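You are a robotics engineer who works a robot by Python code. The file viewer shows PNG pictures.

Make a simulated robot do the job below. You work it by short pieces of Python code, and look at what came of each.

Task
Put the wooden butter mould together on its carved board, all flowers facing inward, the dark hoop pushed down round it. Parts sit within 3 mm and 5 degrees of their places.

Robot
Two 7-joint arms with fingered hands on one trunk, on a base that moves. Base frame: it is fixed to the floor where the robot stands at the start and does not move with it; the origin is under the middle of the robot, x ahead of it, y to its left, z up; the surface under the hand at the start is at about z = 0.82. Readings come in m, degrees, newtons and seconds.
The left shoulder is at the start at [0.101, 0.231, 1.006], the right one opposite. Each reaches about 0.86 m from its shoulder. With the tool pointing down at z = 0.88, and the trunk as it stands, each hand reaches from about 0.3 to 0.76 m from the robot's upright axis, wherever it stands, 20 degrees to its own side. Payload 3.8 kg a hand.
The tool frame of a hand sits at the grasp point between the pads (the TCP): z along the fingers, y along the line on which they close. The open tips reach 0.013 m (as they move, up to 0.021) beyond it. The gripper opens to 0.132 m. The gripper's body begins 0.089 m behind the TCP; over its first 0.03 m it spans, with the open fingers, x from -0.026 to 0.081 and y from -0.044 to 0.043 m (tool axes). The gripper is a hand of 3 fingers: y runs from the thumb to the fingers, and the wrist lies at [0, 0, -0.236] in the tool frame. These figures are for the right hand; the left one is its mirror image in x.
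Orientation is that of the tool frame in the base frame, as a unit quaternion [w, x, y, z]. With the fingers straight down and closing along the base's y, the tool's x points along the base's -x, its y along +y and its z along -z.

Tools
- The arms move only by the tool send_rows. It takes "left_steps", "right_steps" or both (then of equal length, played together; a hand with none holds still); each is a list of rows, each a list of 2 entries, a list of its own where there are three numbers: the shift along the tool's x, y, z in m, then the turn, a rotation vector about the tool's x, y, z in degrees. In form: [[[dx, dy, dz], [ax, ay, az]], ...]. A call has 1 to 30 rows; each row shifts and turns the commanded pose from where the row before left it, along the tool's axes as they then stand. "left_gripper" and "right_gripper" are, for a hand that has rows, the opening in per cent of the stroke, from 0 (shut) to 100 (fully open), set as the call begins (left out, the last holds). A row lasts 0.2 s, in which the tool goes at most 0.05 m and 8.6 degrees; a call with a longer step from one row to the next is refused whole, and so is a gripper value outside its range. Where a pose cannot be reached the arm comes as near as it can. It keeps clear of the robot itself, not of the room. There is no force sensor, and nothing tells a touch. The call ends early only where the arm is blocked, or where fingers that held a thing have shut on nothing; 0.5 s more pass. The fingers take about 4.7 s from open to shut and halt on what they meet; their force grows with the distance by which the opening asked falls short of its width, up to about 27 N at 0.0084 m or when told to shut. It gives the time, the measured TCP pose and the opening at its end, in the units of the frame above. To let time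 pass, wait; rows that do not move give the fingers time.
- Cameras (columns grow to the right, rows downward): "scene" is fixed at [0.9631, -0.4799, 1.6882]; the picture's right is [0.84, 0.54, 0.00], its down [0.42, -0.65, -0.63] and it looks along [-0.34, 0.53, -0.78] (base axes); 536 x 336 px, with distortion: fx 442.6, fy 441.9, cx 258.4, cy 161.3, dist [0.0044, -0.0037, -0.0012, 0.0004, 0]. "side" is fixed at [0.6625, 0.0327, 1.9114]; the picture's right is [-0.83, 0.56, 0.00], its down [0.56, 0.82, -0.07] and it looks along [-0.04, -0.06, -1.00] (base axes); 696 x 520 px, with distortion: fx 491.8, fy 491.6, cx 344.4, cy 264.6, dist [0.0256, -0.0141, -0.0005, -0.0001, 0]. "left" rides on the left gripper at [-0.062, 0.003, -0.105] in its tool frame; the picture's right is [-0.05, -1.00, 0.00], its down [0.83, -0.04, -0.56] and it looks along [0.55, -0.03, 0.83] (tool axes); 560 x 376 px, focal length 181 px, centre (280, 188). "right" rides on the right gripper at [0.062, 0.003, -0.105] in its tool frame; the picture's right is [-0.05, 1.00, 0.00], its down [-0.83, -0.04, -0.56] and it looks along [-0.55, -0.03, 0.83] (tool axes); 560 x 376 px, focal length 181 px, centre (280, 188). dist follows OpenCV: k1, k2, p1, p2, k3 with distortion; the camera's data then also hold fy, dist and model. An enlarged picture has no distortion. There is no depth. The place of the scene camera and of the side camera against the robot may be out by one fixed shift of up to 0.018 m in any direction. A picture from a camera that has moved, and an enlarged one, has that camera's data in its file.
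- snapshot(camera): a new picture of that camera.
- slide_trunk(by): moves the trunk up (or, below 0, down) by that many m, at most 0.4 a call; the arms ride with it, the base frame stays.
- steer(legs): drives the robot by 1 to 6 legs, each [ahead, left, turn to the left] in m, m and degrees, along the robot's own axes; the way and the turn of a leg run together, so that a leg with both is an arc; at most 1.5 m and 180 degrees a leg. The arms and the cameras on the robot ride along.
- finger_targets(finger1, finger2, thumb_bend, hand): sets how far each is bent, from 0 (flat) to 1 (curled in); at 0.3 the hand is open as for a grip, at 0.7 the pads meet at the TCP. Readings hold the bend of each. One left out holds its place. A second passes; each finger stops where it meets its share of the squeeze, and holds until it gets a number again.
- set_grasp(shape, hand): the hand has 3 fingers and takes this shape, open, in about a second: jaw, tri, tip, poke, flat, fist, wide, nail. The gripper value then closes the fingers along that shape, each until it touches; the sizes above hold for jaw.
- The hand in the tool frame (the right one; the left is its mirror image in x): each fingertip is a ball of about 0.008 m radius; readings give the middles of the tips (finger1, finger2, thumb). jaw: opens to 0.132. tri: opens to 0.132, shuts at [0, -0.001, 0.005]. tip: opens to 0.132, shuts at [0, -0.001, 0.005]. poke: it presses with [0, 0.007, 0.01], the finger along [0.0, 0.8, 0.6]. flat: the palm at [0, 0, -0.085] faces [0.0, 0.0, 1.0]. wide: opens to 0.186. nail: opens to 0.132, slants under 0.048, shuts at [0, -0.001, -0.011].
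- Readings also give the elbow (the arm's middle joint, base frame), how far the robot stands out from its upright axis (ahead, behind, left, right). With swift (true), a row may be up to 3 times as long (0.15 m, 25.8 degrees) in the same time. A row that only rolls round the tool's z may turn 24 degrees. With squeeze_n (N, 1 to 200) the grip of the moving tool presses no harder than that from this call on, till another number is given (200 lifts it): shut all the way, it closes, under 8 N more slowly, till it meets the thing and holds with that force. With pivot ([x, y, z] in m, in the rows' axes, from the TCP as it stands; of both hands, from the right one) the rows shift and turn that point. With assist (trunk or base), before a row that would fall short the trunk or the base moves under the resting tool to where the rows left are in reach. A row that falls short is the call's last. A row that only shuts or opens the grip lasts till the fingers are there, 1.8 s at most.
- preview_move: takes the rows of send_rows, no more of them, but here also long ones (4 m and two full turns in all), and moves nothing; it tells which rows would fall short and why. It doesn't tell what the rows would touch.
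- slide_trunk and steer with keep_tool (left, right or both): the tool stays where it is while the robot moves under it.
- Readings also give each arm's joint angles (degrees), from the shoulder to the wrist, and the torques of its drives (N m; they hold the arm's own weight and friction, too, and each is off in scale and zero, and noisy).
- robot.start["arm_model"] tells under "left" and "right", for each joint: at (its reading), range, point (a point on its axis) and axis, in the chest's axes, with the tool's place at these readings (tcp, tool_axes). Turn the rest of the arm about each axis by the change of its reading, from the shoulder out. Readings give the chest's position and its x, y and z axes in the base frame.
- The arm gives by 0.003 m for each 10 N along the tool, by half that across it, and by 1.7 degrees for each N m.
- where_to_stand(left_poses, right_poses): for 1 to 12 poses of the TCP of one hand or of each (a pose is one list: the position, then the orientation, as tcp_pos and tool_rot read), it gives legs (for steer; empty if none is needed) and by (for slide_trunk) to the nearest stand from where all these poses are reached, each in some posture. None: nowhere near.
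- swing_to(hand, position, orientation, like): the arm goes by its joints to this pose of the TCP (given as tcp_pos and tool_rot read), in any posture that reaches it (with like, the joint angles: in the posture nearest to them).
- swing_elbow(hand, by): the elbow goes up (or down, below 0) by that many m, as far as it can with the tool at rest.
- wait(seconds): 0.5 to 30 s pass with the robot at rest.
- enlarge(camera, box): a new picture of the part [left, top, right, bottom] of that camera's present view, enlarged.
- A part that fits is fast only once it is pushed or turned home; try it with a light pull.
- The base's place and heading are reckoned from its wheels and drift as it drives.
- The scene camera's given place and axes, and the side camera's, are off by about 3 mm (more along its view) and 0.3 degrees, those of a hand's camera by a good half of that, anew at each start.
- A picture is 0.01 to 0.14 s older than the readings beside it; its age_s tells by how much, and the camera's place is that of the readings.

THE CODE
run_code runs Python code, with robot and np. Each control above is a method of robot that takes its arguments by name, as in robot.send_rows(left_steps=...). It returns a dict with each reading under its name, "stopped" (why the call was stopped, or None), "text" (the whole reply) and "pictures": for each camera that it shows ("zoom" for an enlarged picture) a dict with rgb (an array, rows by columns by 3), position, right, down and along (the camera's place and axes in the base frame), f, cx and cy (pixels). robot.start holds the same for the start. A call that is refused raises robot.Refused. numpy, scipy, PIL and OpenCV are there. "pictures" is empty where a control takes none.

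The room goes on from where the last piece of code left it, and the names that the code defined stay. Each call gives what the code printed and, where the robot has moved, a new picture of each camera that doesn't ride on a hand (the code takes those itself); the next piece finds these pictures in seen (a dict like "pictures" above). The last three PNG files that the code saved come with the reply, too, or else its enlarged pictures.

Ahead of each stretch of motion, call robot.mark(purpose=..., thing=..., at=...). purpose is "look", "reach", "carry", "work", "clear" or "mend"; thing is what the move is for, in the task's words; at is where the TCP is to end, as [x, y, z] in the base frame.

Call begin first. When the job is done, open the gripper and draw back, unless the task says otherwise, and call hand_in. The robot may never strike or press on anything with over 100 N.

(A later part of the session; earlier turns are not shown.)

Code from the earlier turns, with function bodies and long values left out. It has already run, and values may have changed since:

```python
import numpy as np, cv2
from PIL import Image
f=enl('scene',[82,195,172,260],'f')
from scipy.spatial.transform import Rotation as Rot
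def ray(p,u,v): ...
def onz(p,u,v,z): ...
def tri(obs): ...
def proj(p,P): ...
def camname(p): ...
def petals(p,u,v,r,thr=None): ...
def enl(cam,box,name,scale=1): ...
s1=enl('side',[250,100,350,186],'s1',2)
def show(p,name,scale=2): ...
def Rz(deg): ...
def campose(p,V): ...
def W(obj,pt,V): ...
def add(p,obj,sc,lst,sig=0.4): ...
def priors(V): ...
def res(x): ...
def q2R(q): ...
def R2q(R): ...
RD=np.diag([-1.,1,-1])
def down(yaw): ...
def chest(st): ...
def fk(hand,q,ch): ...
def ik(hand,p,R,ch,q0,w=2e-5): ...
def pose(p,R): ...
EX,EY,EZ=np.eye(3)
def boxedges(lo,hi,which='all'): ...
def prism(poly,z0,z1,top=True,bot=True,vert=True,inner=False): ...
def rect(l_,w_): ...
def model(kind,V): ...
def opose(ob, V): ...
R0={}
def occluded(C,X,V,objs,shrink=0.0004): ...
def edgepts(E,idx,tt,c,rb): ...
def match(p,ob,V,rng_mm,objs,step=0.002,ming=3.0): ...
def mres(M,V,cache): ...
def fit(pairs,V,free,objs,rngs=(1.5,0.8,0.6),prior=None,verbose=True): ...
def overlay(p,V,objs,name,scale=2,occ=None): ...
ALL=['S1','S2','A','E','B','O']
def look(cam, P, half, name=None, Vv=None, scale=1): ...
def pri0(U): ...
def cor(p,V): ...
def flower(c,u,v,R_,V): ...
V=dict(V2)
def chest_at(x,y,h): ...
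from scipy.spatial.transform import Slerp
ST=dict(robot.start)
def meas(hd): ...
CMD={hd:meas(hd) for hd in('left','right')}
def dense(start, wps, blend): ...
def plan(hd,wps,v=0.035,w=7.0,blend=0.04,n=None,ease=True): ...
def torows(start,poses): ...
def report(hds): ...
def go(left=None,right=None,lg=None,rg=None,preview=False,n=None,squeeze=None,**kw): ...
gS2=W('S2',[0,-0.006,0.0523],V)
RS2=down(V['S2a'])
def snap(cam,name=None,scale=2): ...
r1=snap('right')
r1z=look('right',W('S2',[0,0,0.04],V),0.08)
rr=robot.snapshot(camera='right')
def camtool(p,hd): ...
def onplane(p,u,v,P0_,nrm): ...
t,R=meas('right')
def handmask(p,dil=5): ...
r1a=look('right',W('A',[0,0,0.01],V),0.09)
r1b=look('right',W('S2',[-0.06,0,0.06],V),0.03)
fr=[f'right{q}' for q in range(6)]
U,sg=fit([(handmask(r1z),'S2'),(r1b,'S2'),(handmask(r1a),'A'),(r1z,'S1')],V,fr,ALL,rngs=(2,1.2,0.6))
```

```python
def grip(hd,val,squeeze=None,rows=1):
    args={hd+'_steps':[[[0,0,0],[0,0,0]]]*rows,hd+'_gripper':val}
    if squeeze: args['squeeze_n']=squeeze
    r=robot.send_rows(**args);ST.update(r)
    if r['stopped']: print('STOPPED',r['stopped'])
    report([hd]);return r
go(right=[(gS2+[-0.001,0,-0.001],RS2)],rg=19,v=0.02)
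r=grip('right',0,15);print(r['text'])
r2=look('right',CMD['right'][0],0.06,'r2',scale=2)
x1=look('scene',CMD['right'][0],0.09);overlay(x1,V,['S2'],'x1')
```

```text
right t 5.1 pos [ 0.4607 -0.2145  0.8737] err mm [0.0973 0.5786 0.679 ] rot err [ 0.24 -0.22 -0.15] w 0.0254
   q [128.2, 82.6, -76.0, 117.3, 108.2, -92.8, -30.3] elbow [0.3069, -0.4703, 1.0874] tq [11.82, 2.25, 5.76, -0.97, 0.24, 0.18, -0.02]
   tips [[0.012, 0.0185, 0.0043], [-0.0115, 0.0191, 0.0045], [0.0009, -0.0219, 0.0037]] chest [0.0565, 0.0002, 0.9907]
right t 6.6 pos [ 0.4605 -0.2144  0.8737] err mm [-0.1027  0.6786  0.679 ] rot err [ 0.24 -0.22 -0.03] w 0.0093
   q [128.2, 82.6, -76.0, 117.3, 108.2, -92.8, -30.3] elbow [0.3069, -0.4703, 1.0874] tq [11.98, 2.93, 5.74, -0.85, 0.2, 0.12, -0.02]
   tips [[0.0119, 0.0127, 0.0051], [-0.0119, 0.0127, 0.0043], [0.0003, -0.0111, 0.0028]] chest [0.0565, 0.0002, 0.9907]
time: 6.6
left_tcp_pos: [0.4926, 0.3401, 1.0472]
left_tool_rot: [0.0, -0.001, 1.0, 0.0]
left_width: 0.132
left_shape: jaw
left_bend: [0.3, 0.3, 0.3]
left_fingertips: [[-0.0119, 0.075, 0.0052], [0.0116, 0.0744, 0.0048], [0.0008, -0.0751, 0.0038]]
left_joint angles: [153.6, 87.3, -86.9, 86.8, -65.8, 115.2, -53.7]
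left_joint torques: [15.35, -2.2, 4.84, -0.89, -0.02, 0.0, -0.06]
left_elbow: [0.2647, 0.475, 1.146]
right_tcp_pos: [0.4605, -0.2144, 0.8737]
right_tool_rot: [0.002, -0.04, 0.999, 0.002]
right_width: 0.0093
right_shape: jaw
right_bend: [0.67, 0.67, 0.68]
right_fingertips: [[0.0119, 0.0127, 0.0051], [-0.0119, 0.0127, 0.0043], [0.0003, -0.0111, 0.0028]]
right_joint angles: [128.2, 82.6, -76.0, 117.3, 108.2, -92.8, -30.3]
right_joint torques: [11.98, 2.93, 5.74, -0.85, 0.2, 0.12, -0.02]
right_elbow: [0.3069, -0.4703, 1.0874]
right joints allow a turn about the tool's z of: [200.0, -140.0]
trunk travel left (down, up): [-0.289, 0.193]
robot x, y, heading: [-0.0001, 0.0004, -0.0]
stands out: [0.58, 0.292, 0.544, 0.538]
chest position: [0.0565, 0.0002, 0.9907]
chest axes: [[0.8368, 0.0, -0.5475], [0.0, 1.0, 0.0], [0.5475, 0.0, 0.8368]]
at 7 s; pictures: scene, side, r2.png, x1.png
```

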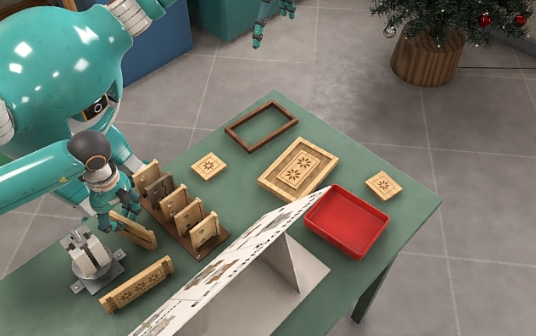

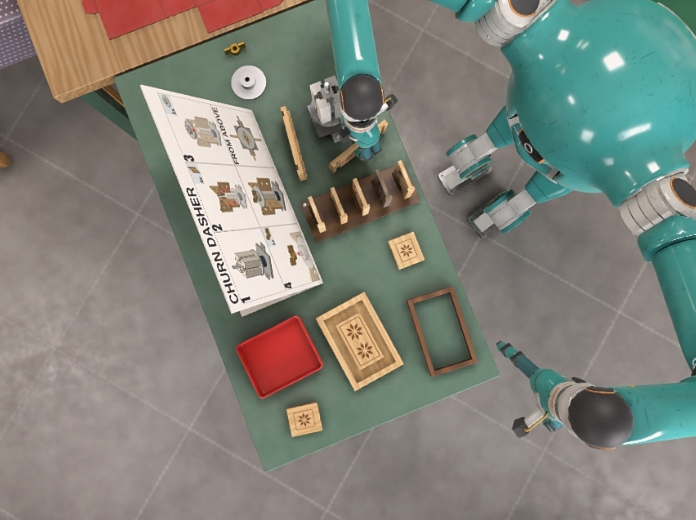

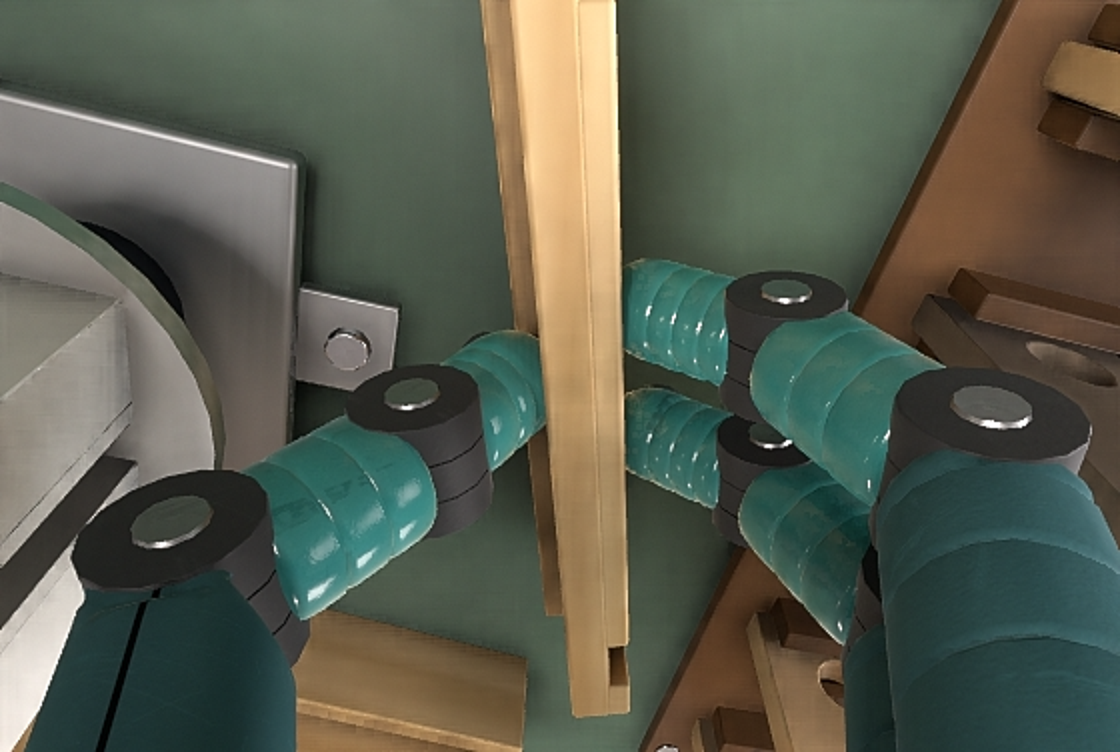

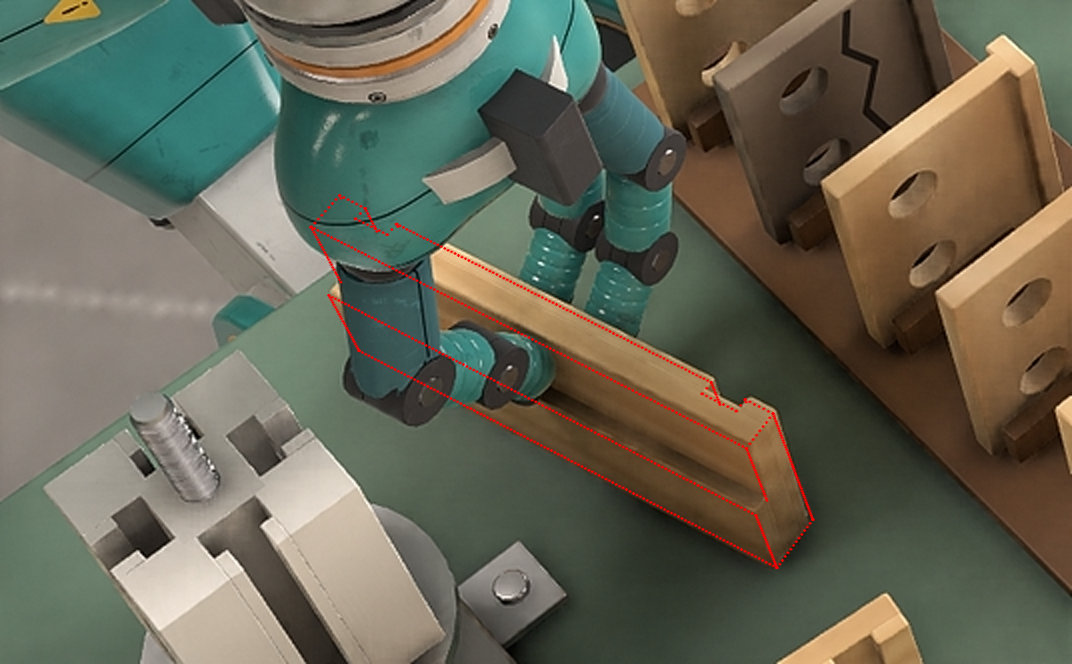

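```python
FAR=W('B',[0,-0.036,0.0115+0.0513],V);print(FAR)
robot.mark(purpose='carry',thing='long side of the butter mould',at=[float(x) for x in FAR])
p0=CMD['right'][0]
wp=[(p0+[0,0.005,0.125],RS2),(np.array([0.46,-0.04,1.005]),down(91.4))]
go(right=wp,preview=True)
go(right=wp)
r2=snap('right','r2')
```

```text
[0.7332 0.1312 0.8845]
18 rows: every row is in reach
right fingertips at the last pose, as now bent (base frame): [[0.447, -0.052, 1.0], [0.447, -0.028, 1.0], [0.471, -0.039, 1.002]]
right t 10.6 pos [ 0.4585 -0.0409  1.0052] err mm [-1.5 -0.9  0.2] rot err [-0.08 -0.24  0.06] w 0.0093
   q [143.7, 51.2, -68.6, 93.4, 116.0, -106.6, -101.7] elbow [0.3815, -0.3116, 1.1456] tq [15.02, 3.82, 5.64, -1.72, 0.25, 0.09, -0.02]
   tips [[0.0119, 0.0127, 0.0051], [-0.0119, 0.0127, 0.0043], [0.0003, -0.0111, 0.0028]] chest [0.0568, -0.0, 0.9923]
at 11 s; pictures: scene, side, r2.png
```

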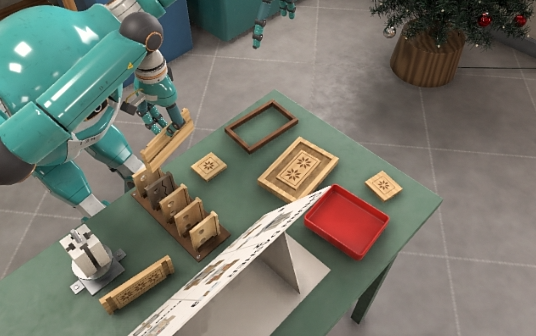

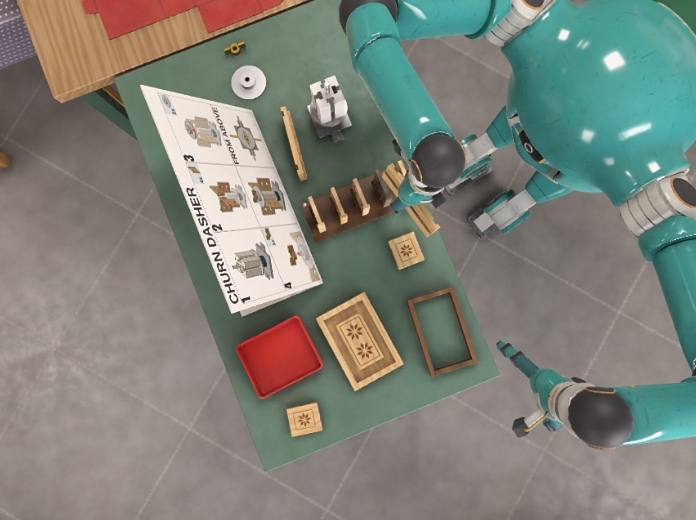

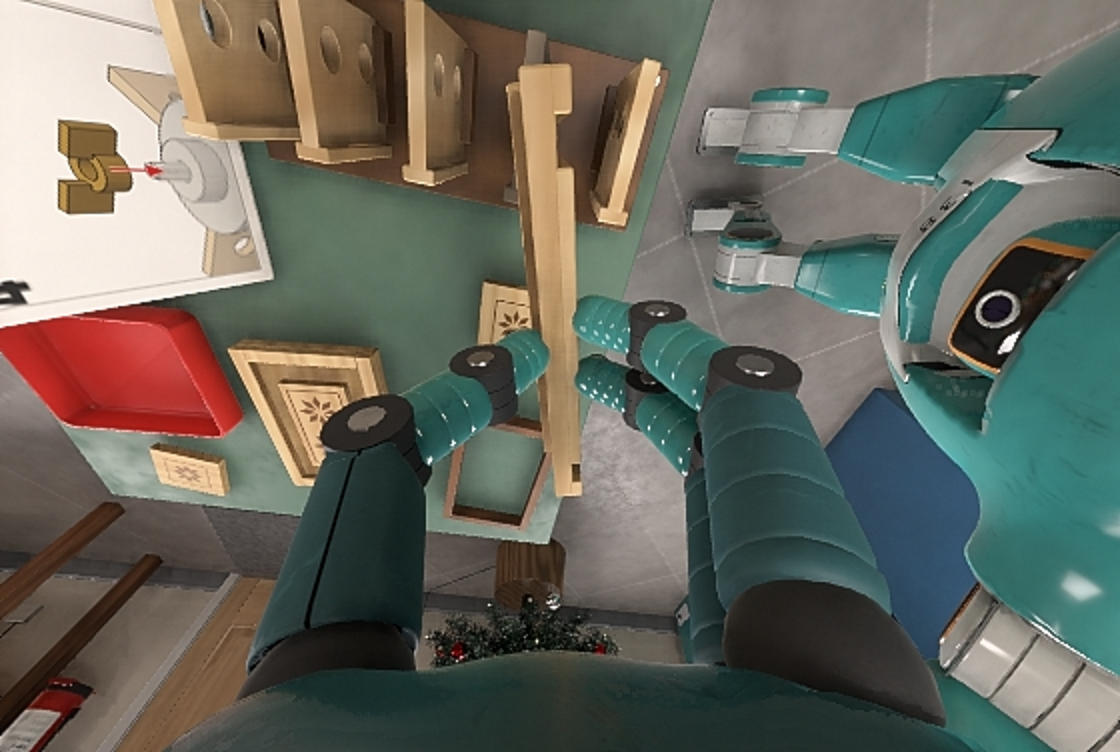

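```python
r3=look('right',CMD['right'][0],0.06,'r3',scale=2)
x1=look('scene',CMD['right'][0],0.09)
def setpose(V,ob,t,R):
    V[ob+'x'],V[ob+'y'],V[ob+'z']=t[0],t[1],t[2]-V['zt']
    Rr=R@R0.get(ob,np.eye(3)).T
    zz=Rr[:,2];ax=np.cross(EZ,zz);s=np.linalg.norm(ax);rv=ax/(s+1e-12)*np.arctan2(s,zz[2])
    V[ob+'b'],V[ob+'c']=np.degrees(rv[:2]);Y=Rot.from_rotvec(-rv).as_matrix()@Rr
    V[ob+'a']=np.degrees(np.arctan2(Y[1,0],Y[0,0]))
def mul(A,B): return A[0]+A[1]@B[0],A[1]@B[1]
def inv(A): return -A[1].T@A[0],A[1].T
INH=mul(inv((np.array([0.4616,-0.2151,0.8737]),RS2)),opose('S2',V));print(INH)
setpose(V,'S2',*mul(meas('right'),INH))
overlay(x1,V,['S2'],'x1');y1=look('side',CMD['right'][0],0.09);overlay(y1,V,['S2'],'y1')
```

```text
(array([-0.   ,  0.006,  0.052]), array([[-1., -0.,  0.],
       [ 0.,  1.,  0.],
       [ 0.,  0., -1.]]))
at 11 s; pictures: r3.png, x1.png, y1.png
```

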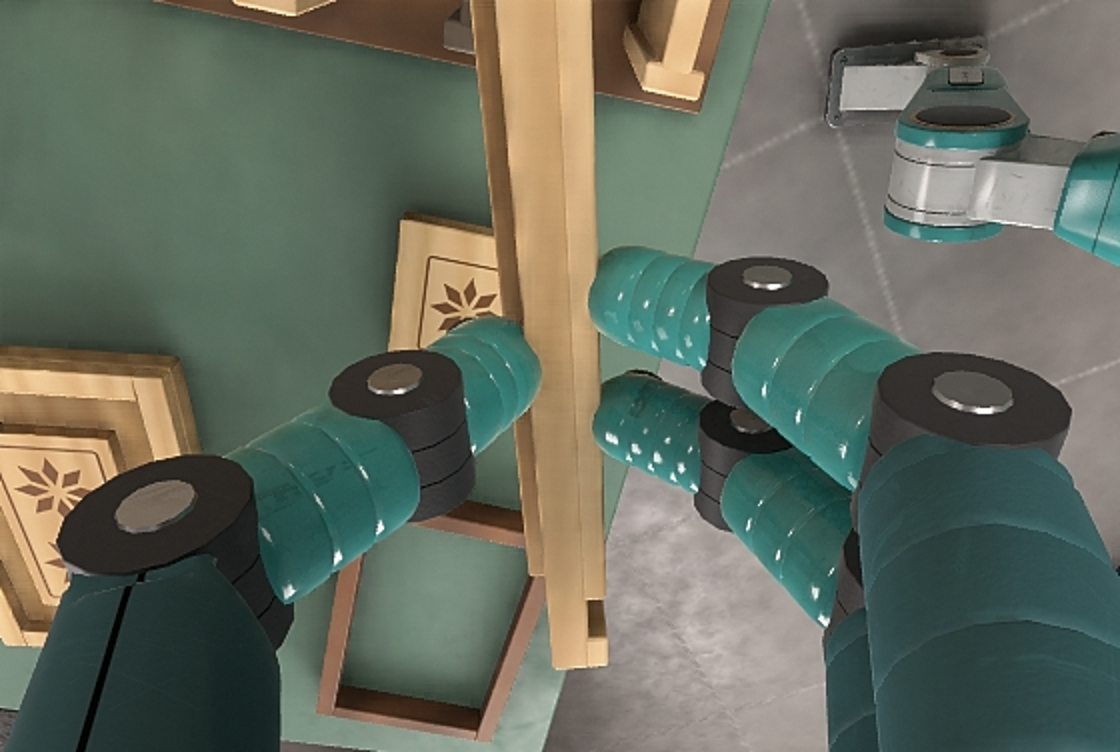

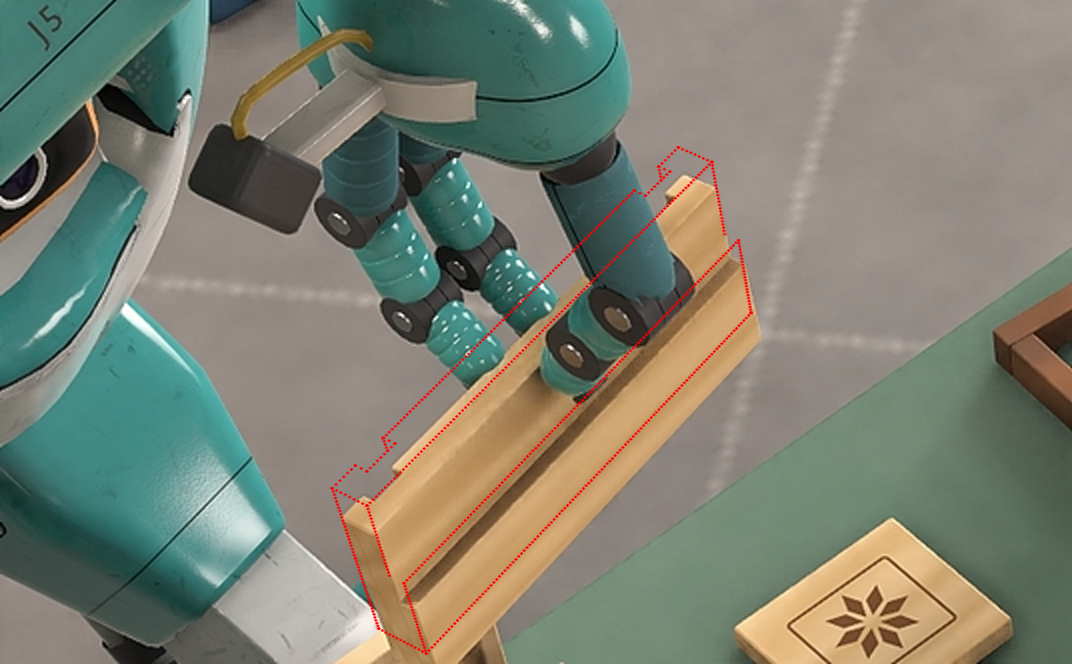

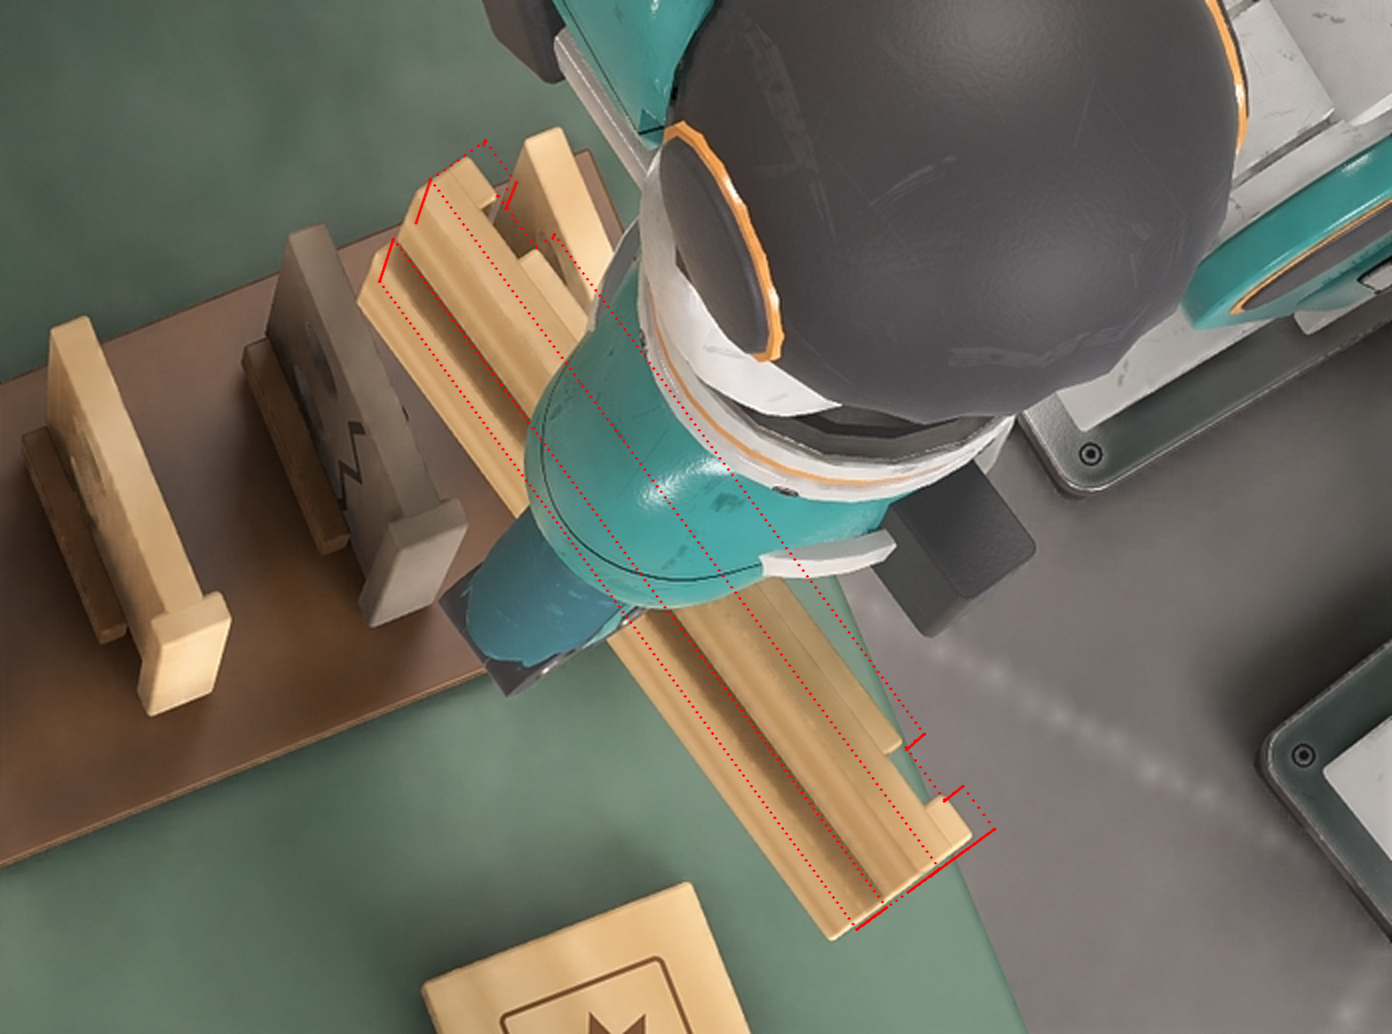

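```python
POSE6=lambda ob:[ob+q for q in 'xyzabc']
U=dict(V);U['S2z']-=0.010;U['S2x']+=0.0015
r2b=snap('right')
print('diff between two snapshots',np.abs(r2b['rgb'].astype(int)-r2['rgb']).mean(), cv2.phaseCorrelate(r2['rgb'][25:100,255:295].mean(2),r2b['rgb'][25:100,255:295].mean(2)))
U,sg=fit([(handmask(x1),'S2'),(handmask(y1),'S2')],U,POSE6('S2'),['S2'],rngs=(2.5,1.5,0.8,0.5))
print({q:(round(U[q],4),round(sg[q],4)) for q in sg})
I2=mul(inv(meas('right')),opose('S2',U));print(I2, 'top centre in tool',I2[0]+I2[1]@[0,-0.006,V['H']])
overlay(x1,U,['S2'],'x1');overlay(r3,U,['S2'],'r3')
x2=look('scene',CMD['right'][0],0.025,'x2',scale=2)
```

```text
diff between two snapshots 5.575441679331307 ((-0.011351475245767517, 0.47026495369068755), 0.9994786725122252)
scene/S2:n306 med0.14  side/S2:n298 med0.10
{'S2x': (np.float64(0.4567), np.float64(0.0001)), 'S2y': (np.float64(-0.0419), np.float64(0.0001)), 'S2z': (np.float64(0.1224), np.float64(0.0001)), 'S2a': (np.float64(91.5389), np.float64(0.0492)), 'S2b': (np.float64(0.3618), np.float64(0.092)), 'S2c': (np.float64(-2.7635), np.float64(0.0749))}
(array([0.0008, 0.0021, 0.0611]), array([[-1.    ,  0.0012,  0.0065],
       [ 0.0015,  0.999 ,  0.0441],
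       [-0.0065,  0.0441, -0.999 ]])) top centre in tool [ 0.0012 -0.0013  0.0017]
at 11 s; pictures: x1.png, r3.png, x2.png
```

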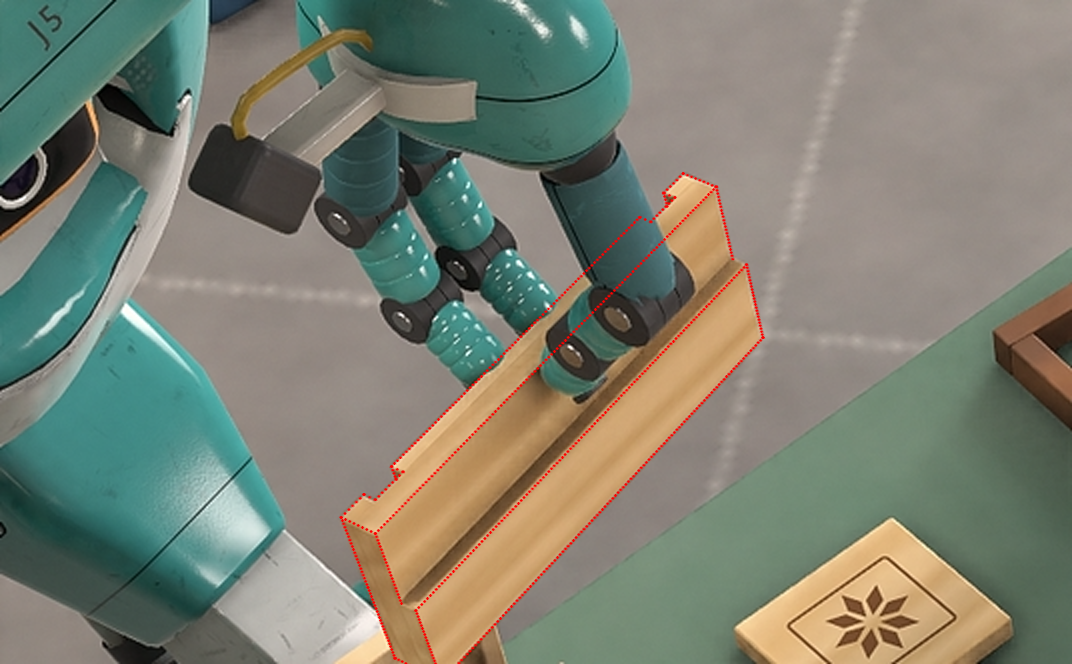

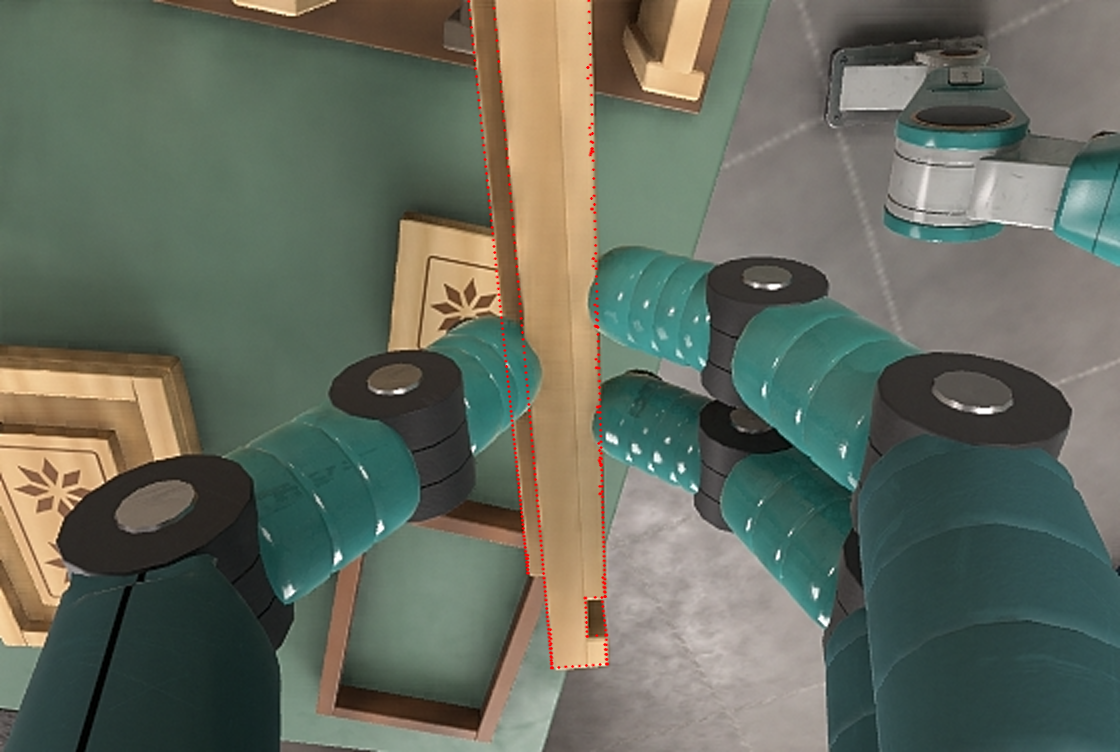

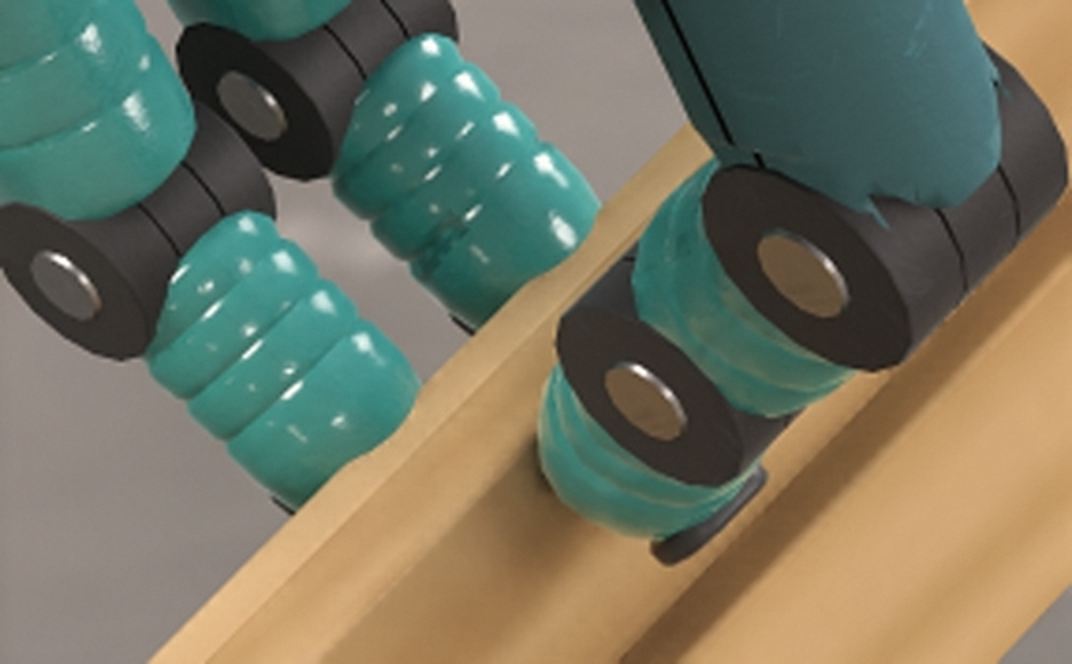

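```python
print({k_:v['age_s'] for k_,v in ST['pictures'].items()},r2['age_s'],r2b['age_s'])
def endrow(im,c0,c1,r0,r1):
    pr=im[r0:r1,c0:c1,0].astype(float).mean(1)-im[r0:r1,c0:c1,1].astype(float).mean(1)*0.5
    hi,lo=pr[:2].mean(),pr[-2:].mean();return r0+((pr-lo)/(hi-lo)).sum()
if 'right' in ST['pictures']: print('reply',endrow(ST['pictures']['right']['rgb'],280,288,242,254))
print('r2',endrow(r2['rgb'],280,288,242,254),'r2b',endrow(r2b['rgb'],280,288,242,254))
for q in range(6):
    p=robot.enlarge(camera='right',box=[240,218,330,278])['pictures']['zoom']
    if q==0: show(p,'z',1)
    print(p['age_s'],endrow(p['rgb'],260,295,165,205),p['f'])
```

```text
{} 0.087 0.087
r2 248.23996655518394 r2b 248.18687072090214
0.087 188.0477834106353 1126.1
0.087 188.05739692805173 1126.1
0.087 188.10300212271304 1126.1
0.087 188.04138905713708 1126.1
0.087 187.71587257872028 1126.1
0.087 187.9690880989181 1126.1
at 11 s; pictures: z.png
```

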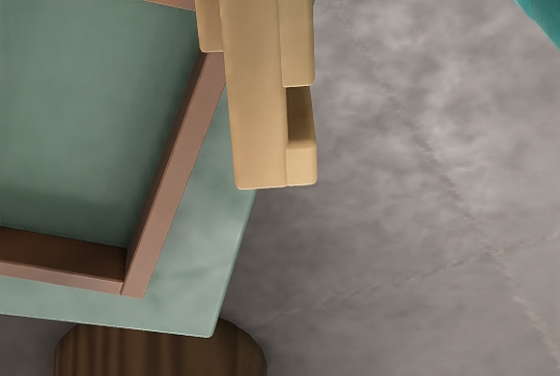

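```python
V=dict(U)
pm=np.array([0.59,0.025,0.8217+0.0611+0.004])
robot.mark(purpose='mend',thing='long side of the butter mould',at=[float(x) for x in pm])
Rn=CMD['right'][1]
go(right=[(np.array([0.56,0.025,0.985]),Rn),(pm,Rn)],v=0.045,blend=0.04)
p=robot.enlarge(camera='right',box=[240,218,330,278])['pictures']['zoom'];show(p,'z',1)
setpose(V,'S2',*mul(meas('right'),I2))
x1=look('scene',CMD['right'][0],0.09);y1=look('side',CMD['right'][0],0.09)
U,sg=fit([(handmask(x1),'S2'),(handmask(y1),'S2')],V,POSE6('S2'),['S2'],rngs=(2.5,1.5,0.8,0.5))
print({q:(round(U[q],4),round(sg[q],4)) for q in sg})
I3=mul(inv(meas('right')),opose('S2',U));print(I3, 'top centre in tool',I3[0]+I3[1]@[0,-0.006,V['H']])
overlay(x1,U,['S2'],'x1')
```

```text
right t 12.4 pos [0.5907 0.0249 0.8865] err mm [ 0.7 -0.1 -0.3] rot err [-0.08 -0.24  0.06] w 0.0093
   q [135.5, 31.7, -77.7, 61.1, 101.8, -97.4, -121.6] elbow [0.4175, -0.2164, 1.078] tq [18.92, 5.7, 5.18, -0.15, 0.11, 0.2, 0.01]
   tips [[0.0119, 0.0127, 0.0051], [-0.0119, 0.0127, 0.0043], [0.0003, -0.0111, 0.0028]] chest [0.0569, 0.0002, 0.9915]
scene/S2:n304 med0.14  side/S2:n162 med0.10
{'S2x': (np.float64(0.5877), np.float64(0.0001)), 'S2y': (np.float64(0.0239), np.float64(0.0002)), 'S2z': (np.float64(0.0059), np.float64(0.0002)), 'S2a': (np.float64(91.4424), np.float64(0.043)), 'S2b': (np.float64(0.2606), np.float64(0.1445)), 'S2c': (np.float64(-2.7331), np.float64(0.0775))}
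(array([0.0008, 0.0033, 0.0588]), array([[-1.    , -0.0004,  0.0048],
       [-0.0002,  0.9991,  0.0436],
       [-0.0048,  0.0436, -0.999 ]])) top centre in tool [ 0.0011 -0.0002 -0.0005]
at 12 s; pictures: scene, side, z.png, x1.png
```

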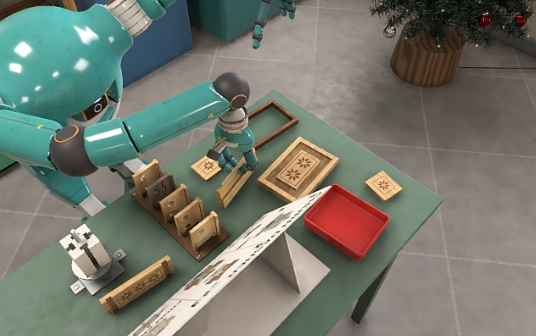

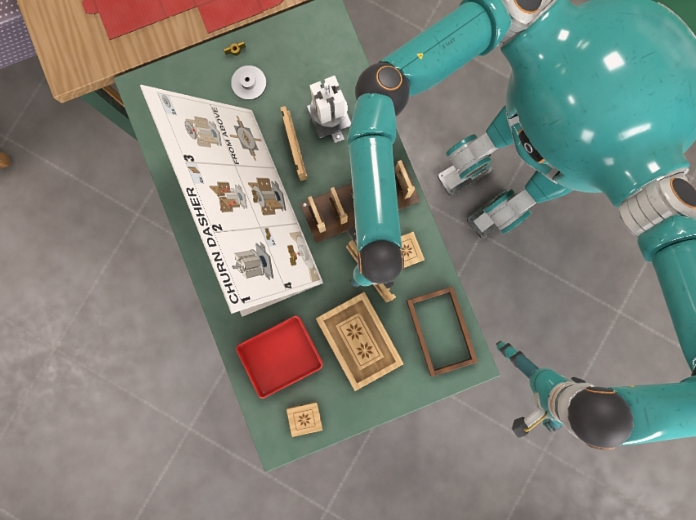

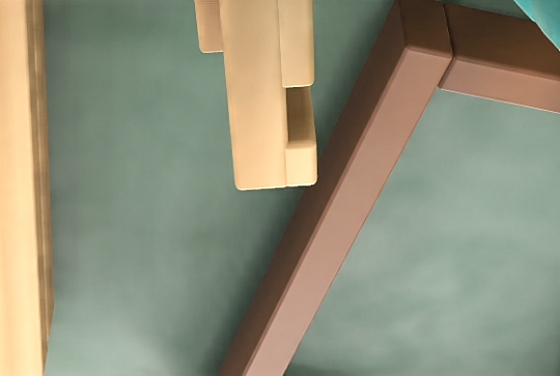

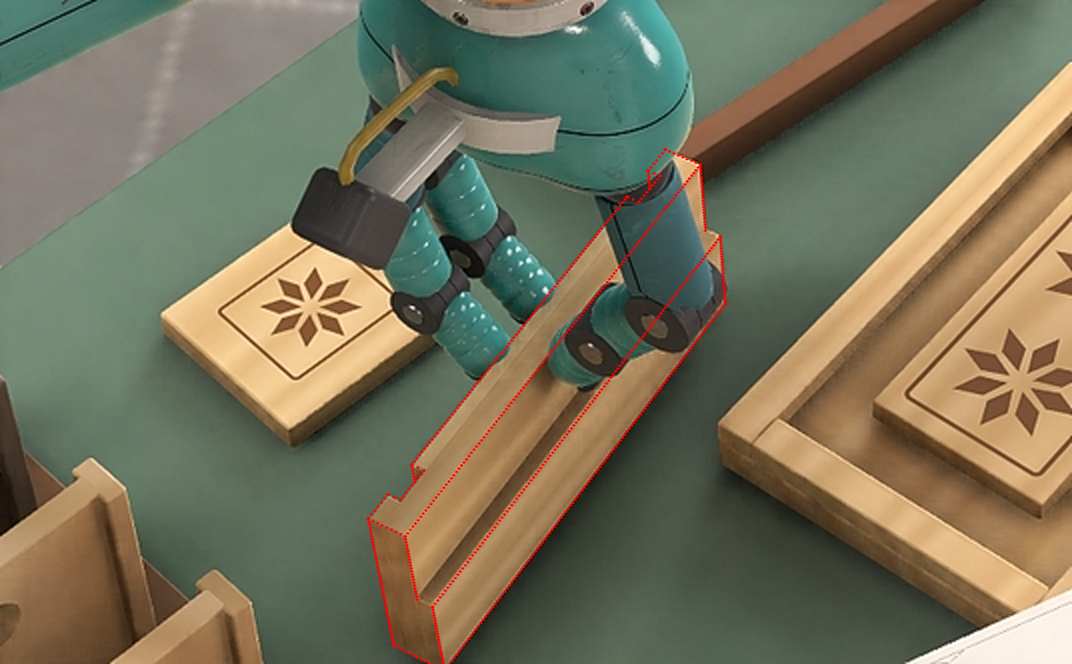

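```python
V=dict(U)
def mount(sx,dx):
    ph=np.radians(3.03);th=np.radians(33.75)
    al=np.array([-sx*np.cos(ph)*np.sin(th),-np.sin(ph)*np.sin(th),np.cos(th)]);ri=np.array([-np.sin(ph),sx*np.cos(ph),0]);dn=np.cross(al,ri)
    return np.array([sx*0.062,0.0033,-0.105])+ri*dx,np.stack([ri,dn,al],1)
MOUNT={'right':mount(1,0.0009),'left':mount(-1,0.0)}
def zerocam(V,hd):
    for q in range(6): V[f'{hd}{q}']=0.
zerocam(V,'right');zerocam(V,'left')
def hpic(hd,T,P,half,name=None,scale=2):
    t,R=mul(T,MOUNT[hd]);q=dict(position=t,right=R[:,0],down=R[:,1],along=R[:,2],f=181.,cx=280.,cy=188.)
    if P is None: p=robot.snapshot(camera=hd)['pictures'][hd]
    else:
        P=np.atleast_2d(P);uv=proj(q,P);r=half*181/((P-t)@R[:,2]).mean()
        box=[int(max(0,uv[:,0].min()-r)),int(max(0,uv[:,1].min()-r)),int(min(560,uv[:,0].max()+r+1)),int(min(376,uv[:,1].max()+r+1))]
        p=robot.enlarge(camera=hd,box=box)['pictures']['zoom']
    p.update(cam=hd,position=t,right=R[:,0],down=R[:,1],along=R[:,2])
    if name: show(p,name,scale)
    return handmask(p,3)
CAM6=lambda hd:[f'{hd}{q}' for q in range(6)]
def truetool(p,U): return mul(campose(p,U),inv(MOUNT[p['cam']]))
def rv(R): return np.round(np.degrees(Rot.from_matrix(R).as_rotvec()),2)
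def inhand(hd,ob,I,pts,half=0.03,rngs=(2,1.2,0.6,0.4),name=None):
    T=meas(hd);Uu=dict(V);zerocam(Uu,hd);setpose(Uu,ob,*mul(T,I));U0=dict(Uu)
    ps=[hpic(hd,T,mul(T,I)[0]+mul(T,I)[1]@np.array(pt),half) for pt in pts]
    pr=lambda U_:[(U_[ob+q]-U0[ob+q])/(0.01 if q in'xyz' else 5) for q in 'xyzabc']
    Uu,sg=fit([(p,ob) for p in ps],Uu,POSE6(ob),[ob],rngs=rngs,prior=pr)
    if name:
        for q,p in enumerate(ps): overlay(p,Uu,[ob],f'{name}{q}',1)
    return mul(inv(T),opose(ob,Uu))
SP=[(-0.062,-0.006,0.059),(0,-0.006,0.059),(0.062,-0.006,0.059)]
Ih=inhand('right','S2',I2,SP);print('top centre',Ih[0]+Ih[1]@[0,-0.006,V['H']],rv(Ih[1]@RD))
p0=CMD['right'][0]
go(right=[(p0+[0,0,-0.0062],Rn)],v=0.006)
grip('right',17)
x1=look('scene',CMD['right'][0],0.09);y1=look('side',CMD['right'][0],0.09)
V['S2z']=0;V['S2b']=0;V['S2c']=0
U,sg=fit([(handmask(x1),'S2'),(handmask(y1),'S2')],V,POSE6('S2'),['S2'],rngs=(2.5,1.5,0.8,0.5))
print({q:(round(U[q],4),round(sg[q],4)) for q in sg});overlay(x1,U,['S2'],'x1')
Ih=inhand('right','S2',mul(inv(meas('right')),opose('S2',U)),SP);print('top centre',Ih[0]+Ih[1]@[0,-0.006,V['H']],rv(Ih[1]@RD))
r3=look('right',CMD['right'][0],0.06,'r3',scale=2)
```

```text
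right/S2:n62 med0.03  right/S2:n104 med0.06  right/S2:n61 med0.05
top centre [ 0.0023 -0.0021  0.0002] [-3.49 -7.77 -0.92]
right t 13.3 pos [0.59   0.0256 0.8818] err mm [0.  0.6 1.2] rot err [ 0.   -0.32  0.06] w 0.0093
   q [134.9, 32.0, -77.7, 62.1, 101.4, -96.8, -121.0] elbow [0.4177, -0.2174, 1.078] tq [17.81, 5.39, 5.05, -0.2, 0.16, 0.1, -0.02]
   tips [[0.0119, 0.0127, 0.0051], [-0.0119, 0.0127, 0.0043], [0.0003, -0.0111, 0.0028]] chest [0.0568, 0.0002, 0.9916]
right t 14.4 pos [0.5899 0.0257 0.8814] err mm [-0.1  0.7  0.8] rot err [-0.08 -0.24  0.06] w 0.0224
   q [134.8, 31.9, -77.7, 62.0, 101.4, -96.8, -121.1] elbow [0.4191, -0.2146, 1.076] tq [18.48, 5.79, 5.26, -0.28, 0.19, 0.1, -0.02]
   tips [[0.0117, 0.0194, 0.0054], [-0.0113, 0.0186, 0.005], [-0.0003, -0.0202, 0.0045]] chest [0.0569, 0.0002, 0.9915]
scene/S2:n335 med0.14  side/S2:n171 med0.17
{'S2x': (np.float64(0.5872), np.float64(0.0001)), 'S2y': (np.float64(0.0238), np.float64(0.0002)), 'S2z': (np.float64(0.0001), np.float64(0.0002)), 'S2a': (np.float64(91.4218), np.float64(0.0406)), 'S2b': (np.float64(0.1617), np.float64(0.1439)), 'S2c': (np.float64(-0.0725), np.float64(0.0672))}
right/S2:n54 med0.05  right/S2:n189 med0.10  right/S2:n82 med0.15
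top centre [-0.0043 -0.0029  0.0011] [-1.26  2.63  0.1 ]
at 14 s; pictures: scene, side, x1.png, r3.png
```

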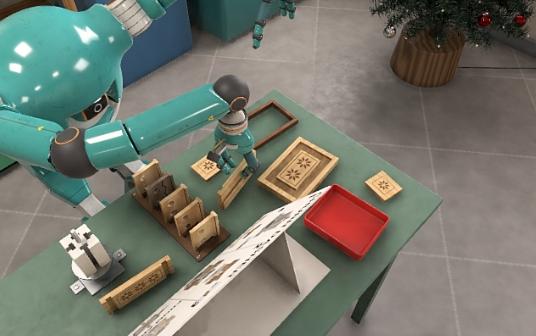

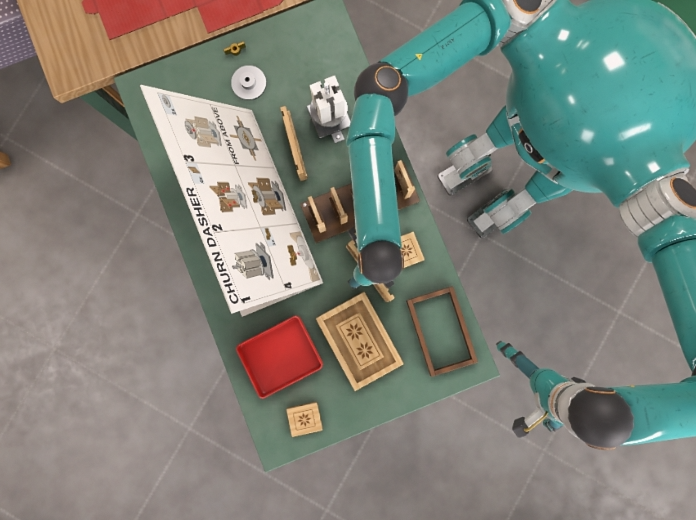

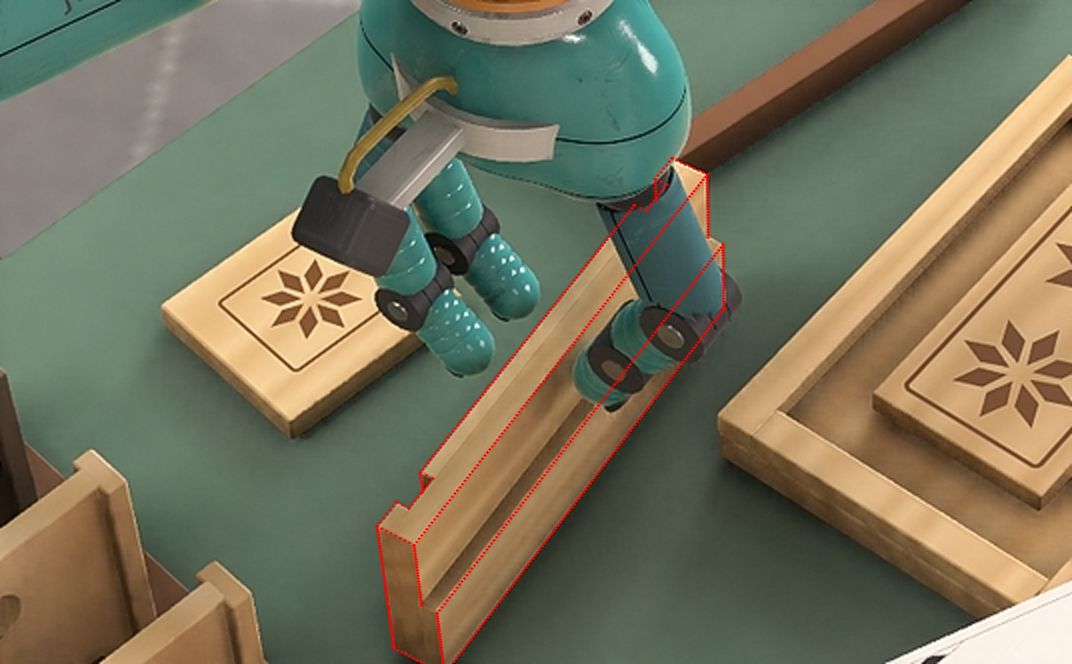

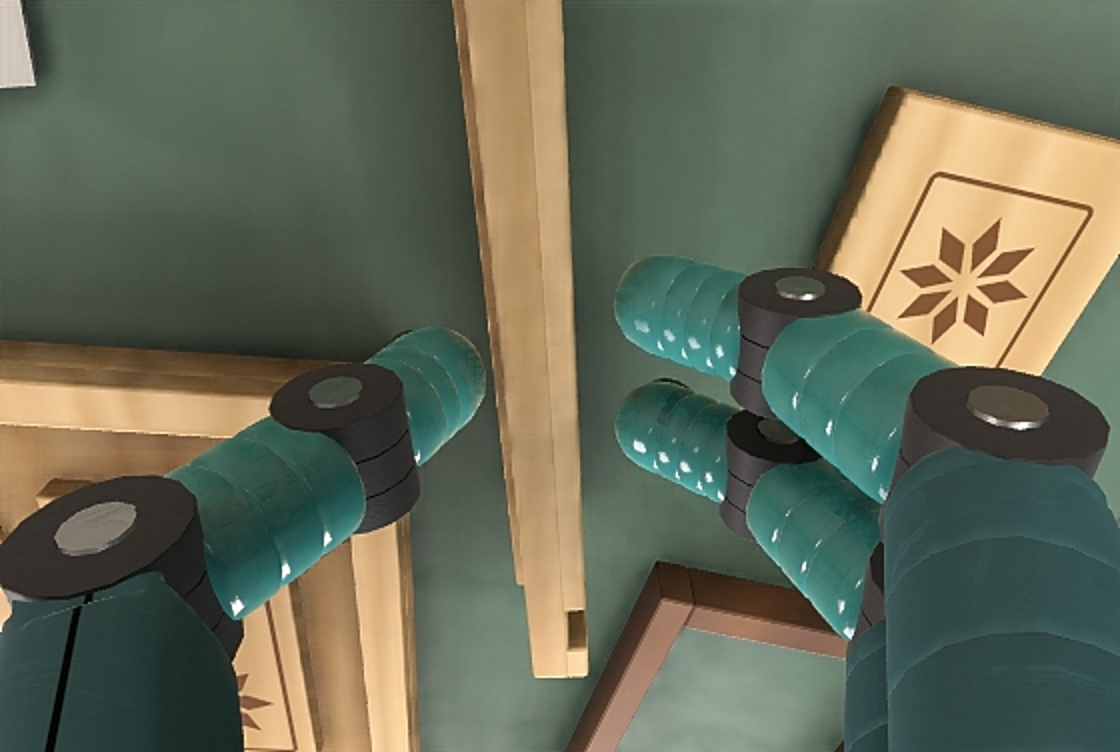

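```python
V=dict(U)
def locate(hd,T,targets,rngs=(3,1.5,0.8,0.5),name=None,objs=None):
    Uu=dict(V);zerocam(Uu,hd);prs=[]
    for ob,pt,half in targets:
        t,R=opose(ob,V);prs.append((hpic(hd,T,t+R@np.array(pt),half),ob))
    pr=lambda U_:[U_[f'{hd}{q}']/(0.01 if q<3 else 0.6) for q in range(6)]
    Uu,sg=fit(prs,Uu,CAM6(hd),objs or ALL,rngs=rngs,prior=pr)
    Tt=truetool(prs[0][0],Uu)
    print(hd,'true',Tt[0],'true-CMD mm',(Tt[0]-CMD[hd][0])*1000,rv(Tt[1]@CMD[hd][1].T),'true-meas',(Tt[0]-meas(hd)[0])*1000,rv(Tt[1]@meas(hd)[1].T))
    if name: sheet([p for p,_ in prs],Uu,name)
    return Tt
def sheet(ps,Uu,name,objs=None,cols=2):
    ims=[]
    for p in ps:
        pp=dict(p)
        if p.get('mask') is not None:
            im=p['rgb'].copy();im[p['mask']]=(im[p['mask']]*0.6+np.array([80,0,80])).clip(0,255).astype(np.uint8);pp['rgb']=im
        overlay(pp,Uu,objs or ALL,'/tmp/_o',1);ims.append(Image.open('/tmp/_o.png').copy())
    w_=max(i.width for i in ims);h_=max(i.height for i in ims);S=Image.new('RGB',(w_*cols,h_*((len(ims)+cols-1)//cols)))
    for q,im in enumerate(ims): S.paste(im,((q%cols)*w_,(q//cols)*h_))
    S.save(name+'.png')
Tt=locate('right',meas('right'),[('S2',SP[0],0.03),('S2',SP[2],0.03),('A',(0,0,0.01),0.06),('O',(-0.08,-0.04,0.016),0.04),('B',(-0.08,0.02,0.02),0.05)],name='loc')
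Ih=mul(inv(Tt),opose('S2',V));print('top centre',Ih[0]+Ih[1]@[0,-0.006,V['H']],rv(Ih[1]@RD))
```

```text
right/S2:n94 med0.11  right/S2:n135 med0.07  right/A:n157 med0.04  right/O:n210 med0.11  right/B:n304 med0.18
right true [0.5913 0.0243 0.882 ] true-CMD mm [ 1.3221 -0.7467  1.3903] [-0.01 -0.15  0.15] true-meas [ 1.4221 -1.4467  0.5903] [0.06 0.09 0.09]
top centre [ 0.0005 -0.0018  0.001 ] [-0.08 -0.18  0.12]
at 14 s; pictures: _o.png, loc.png
```

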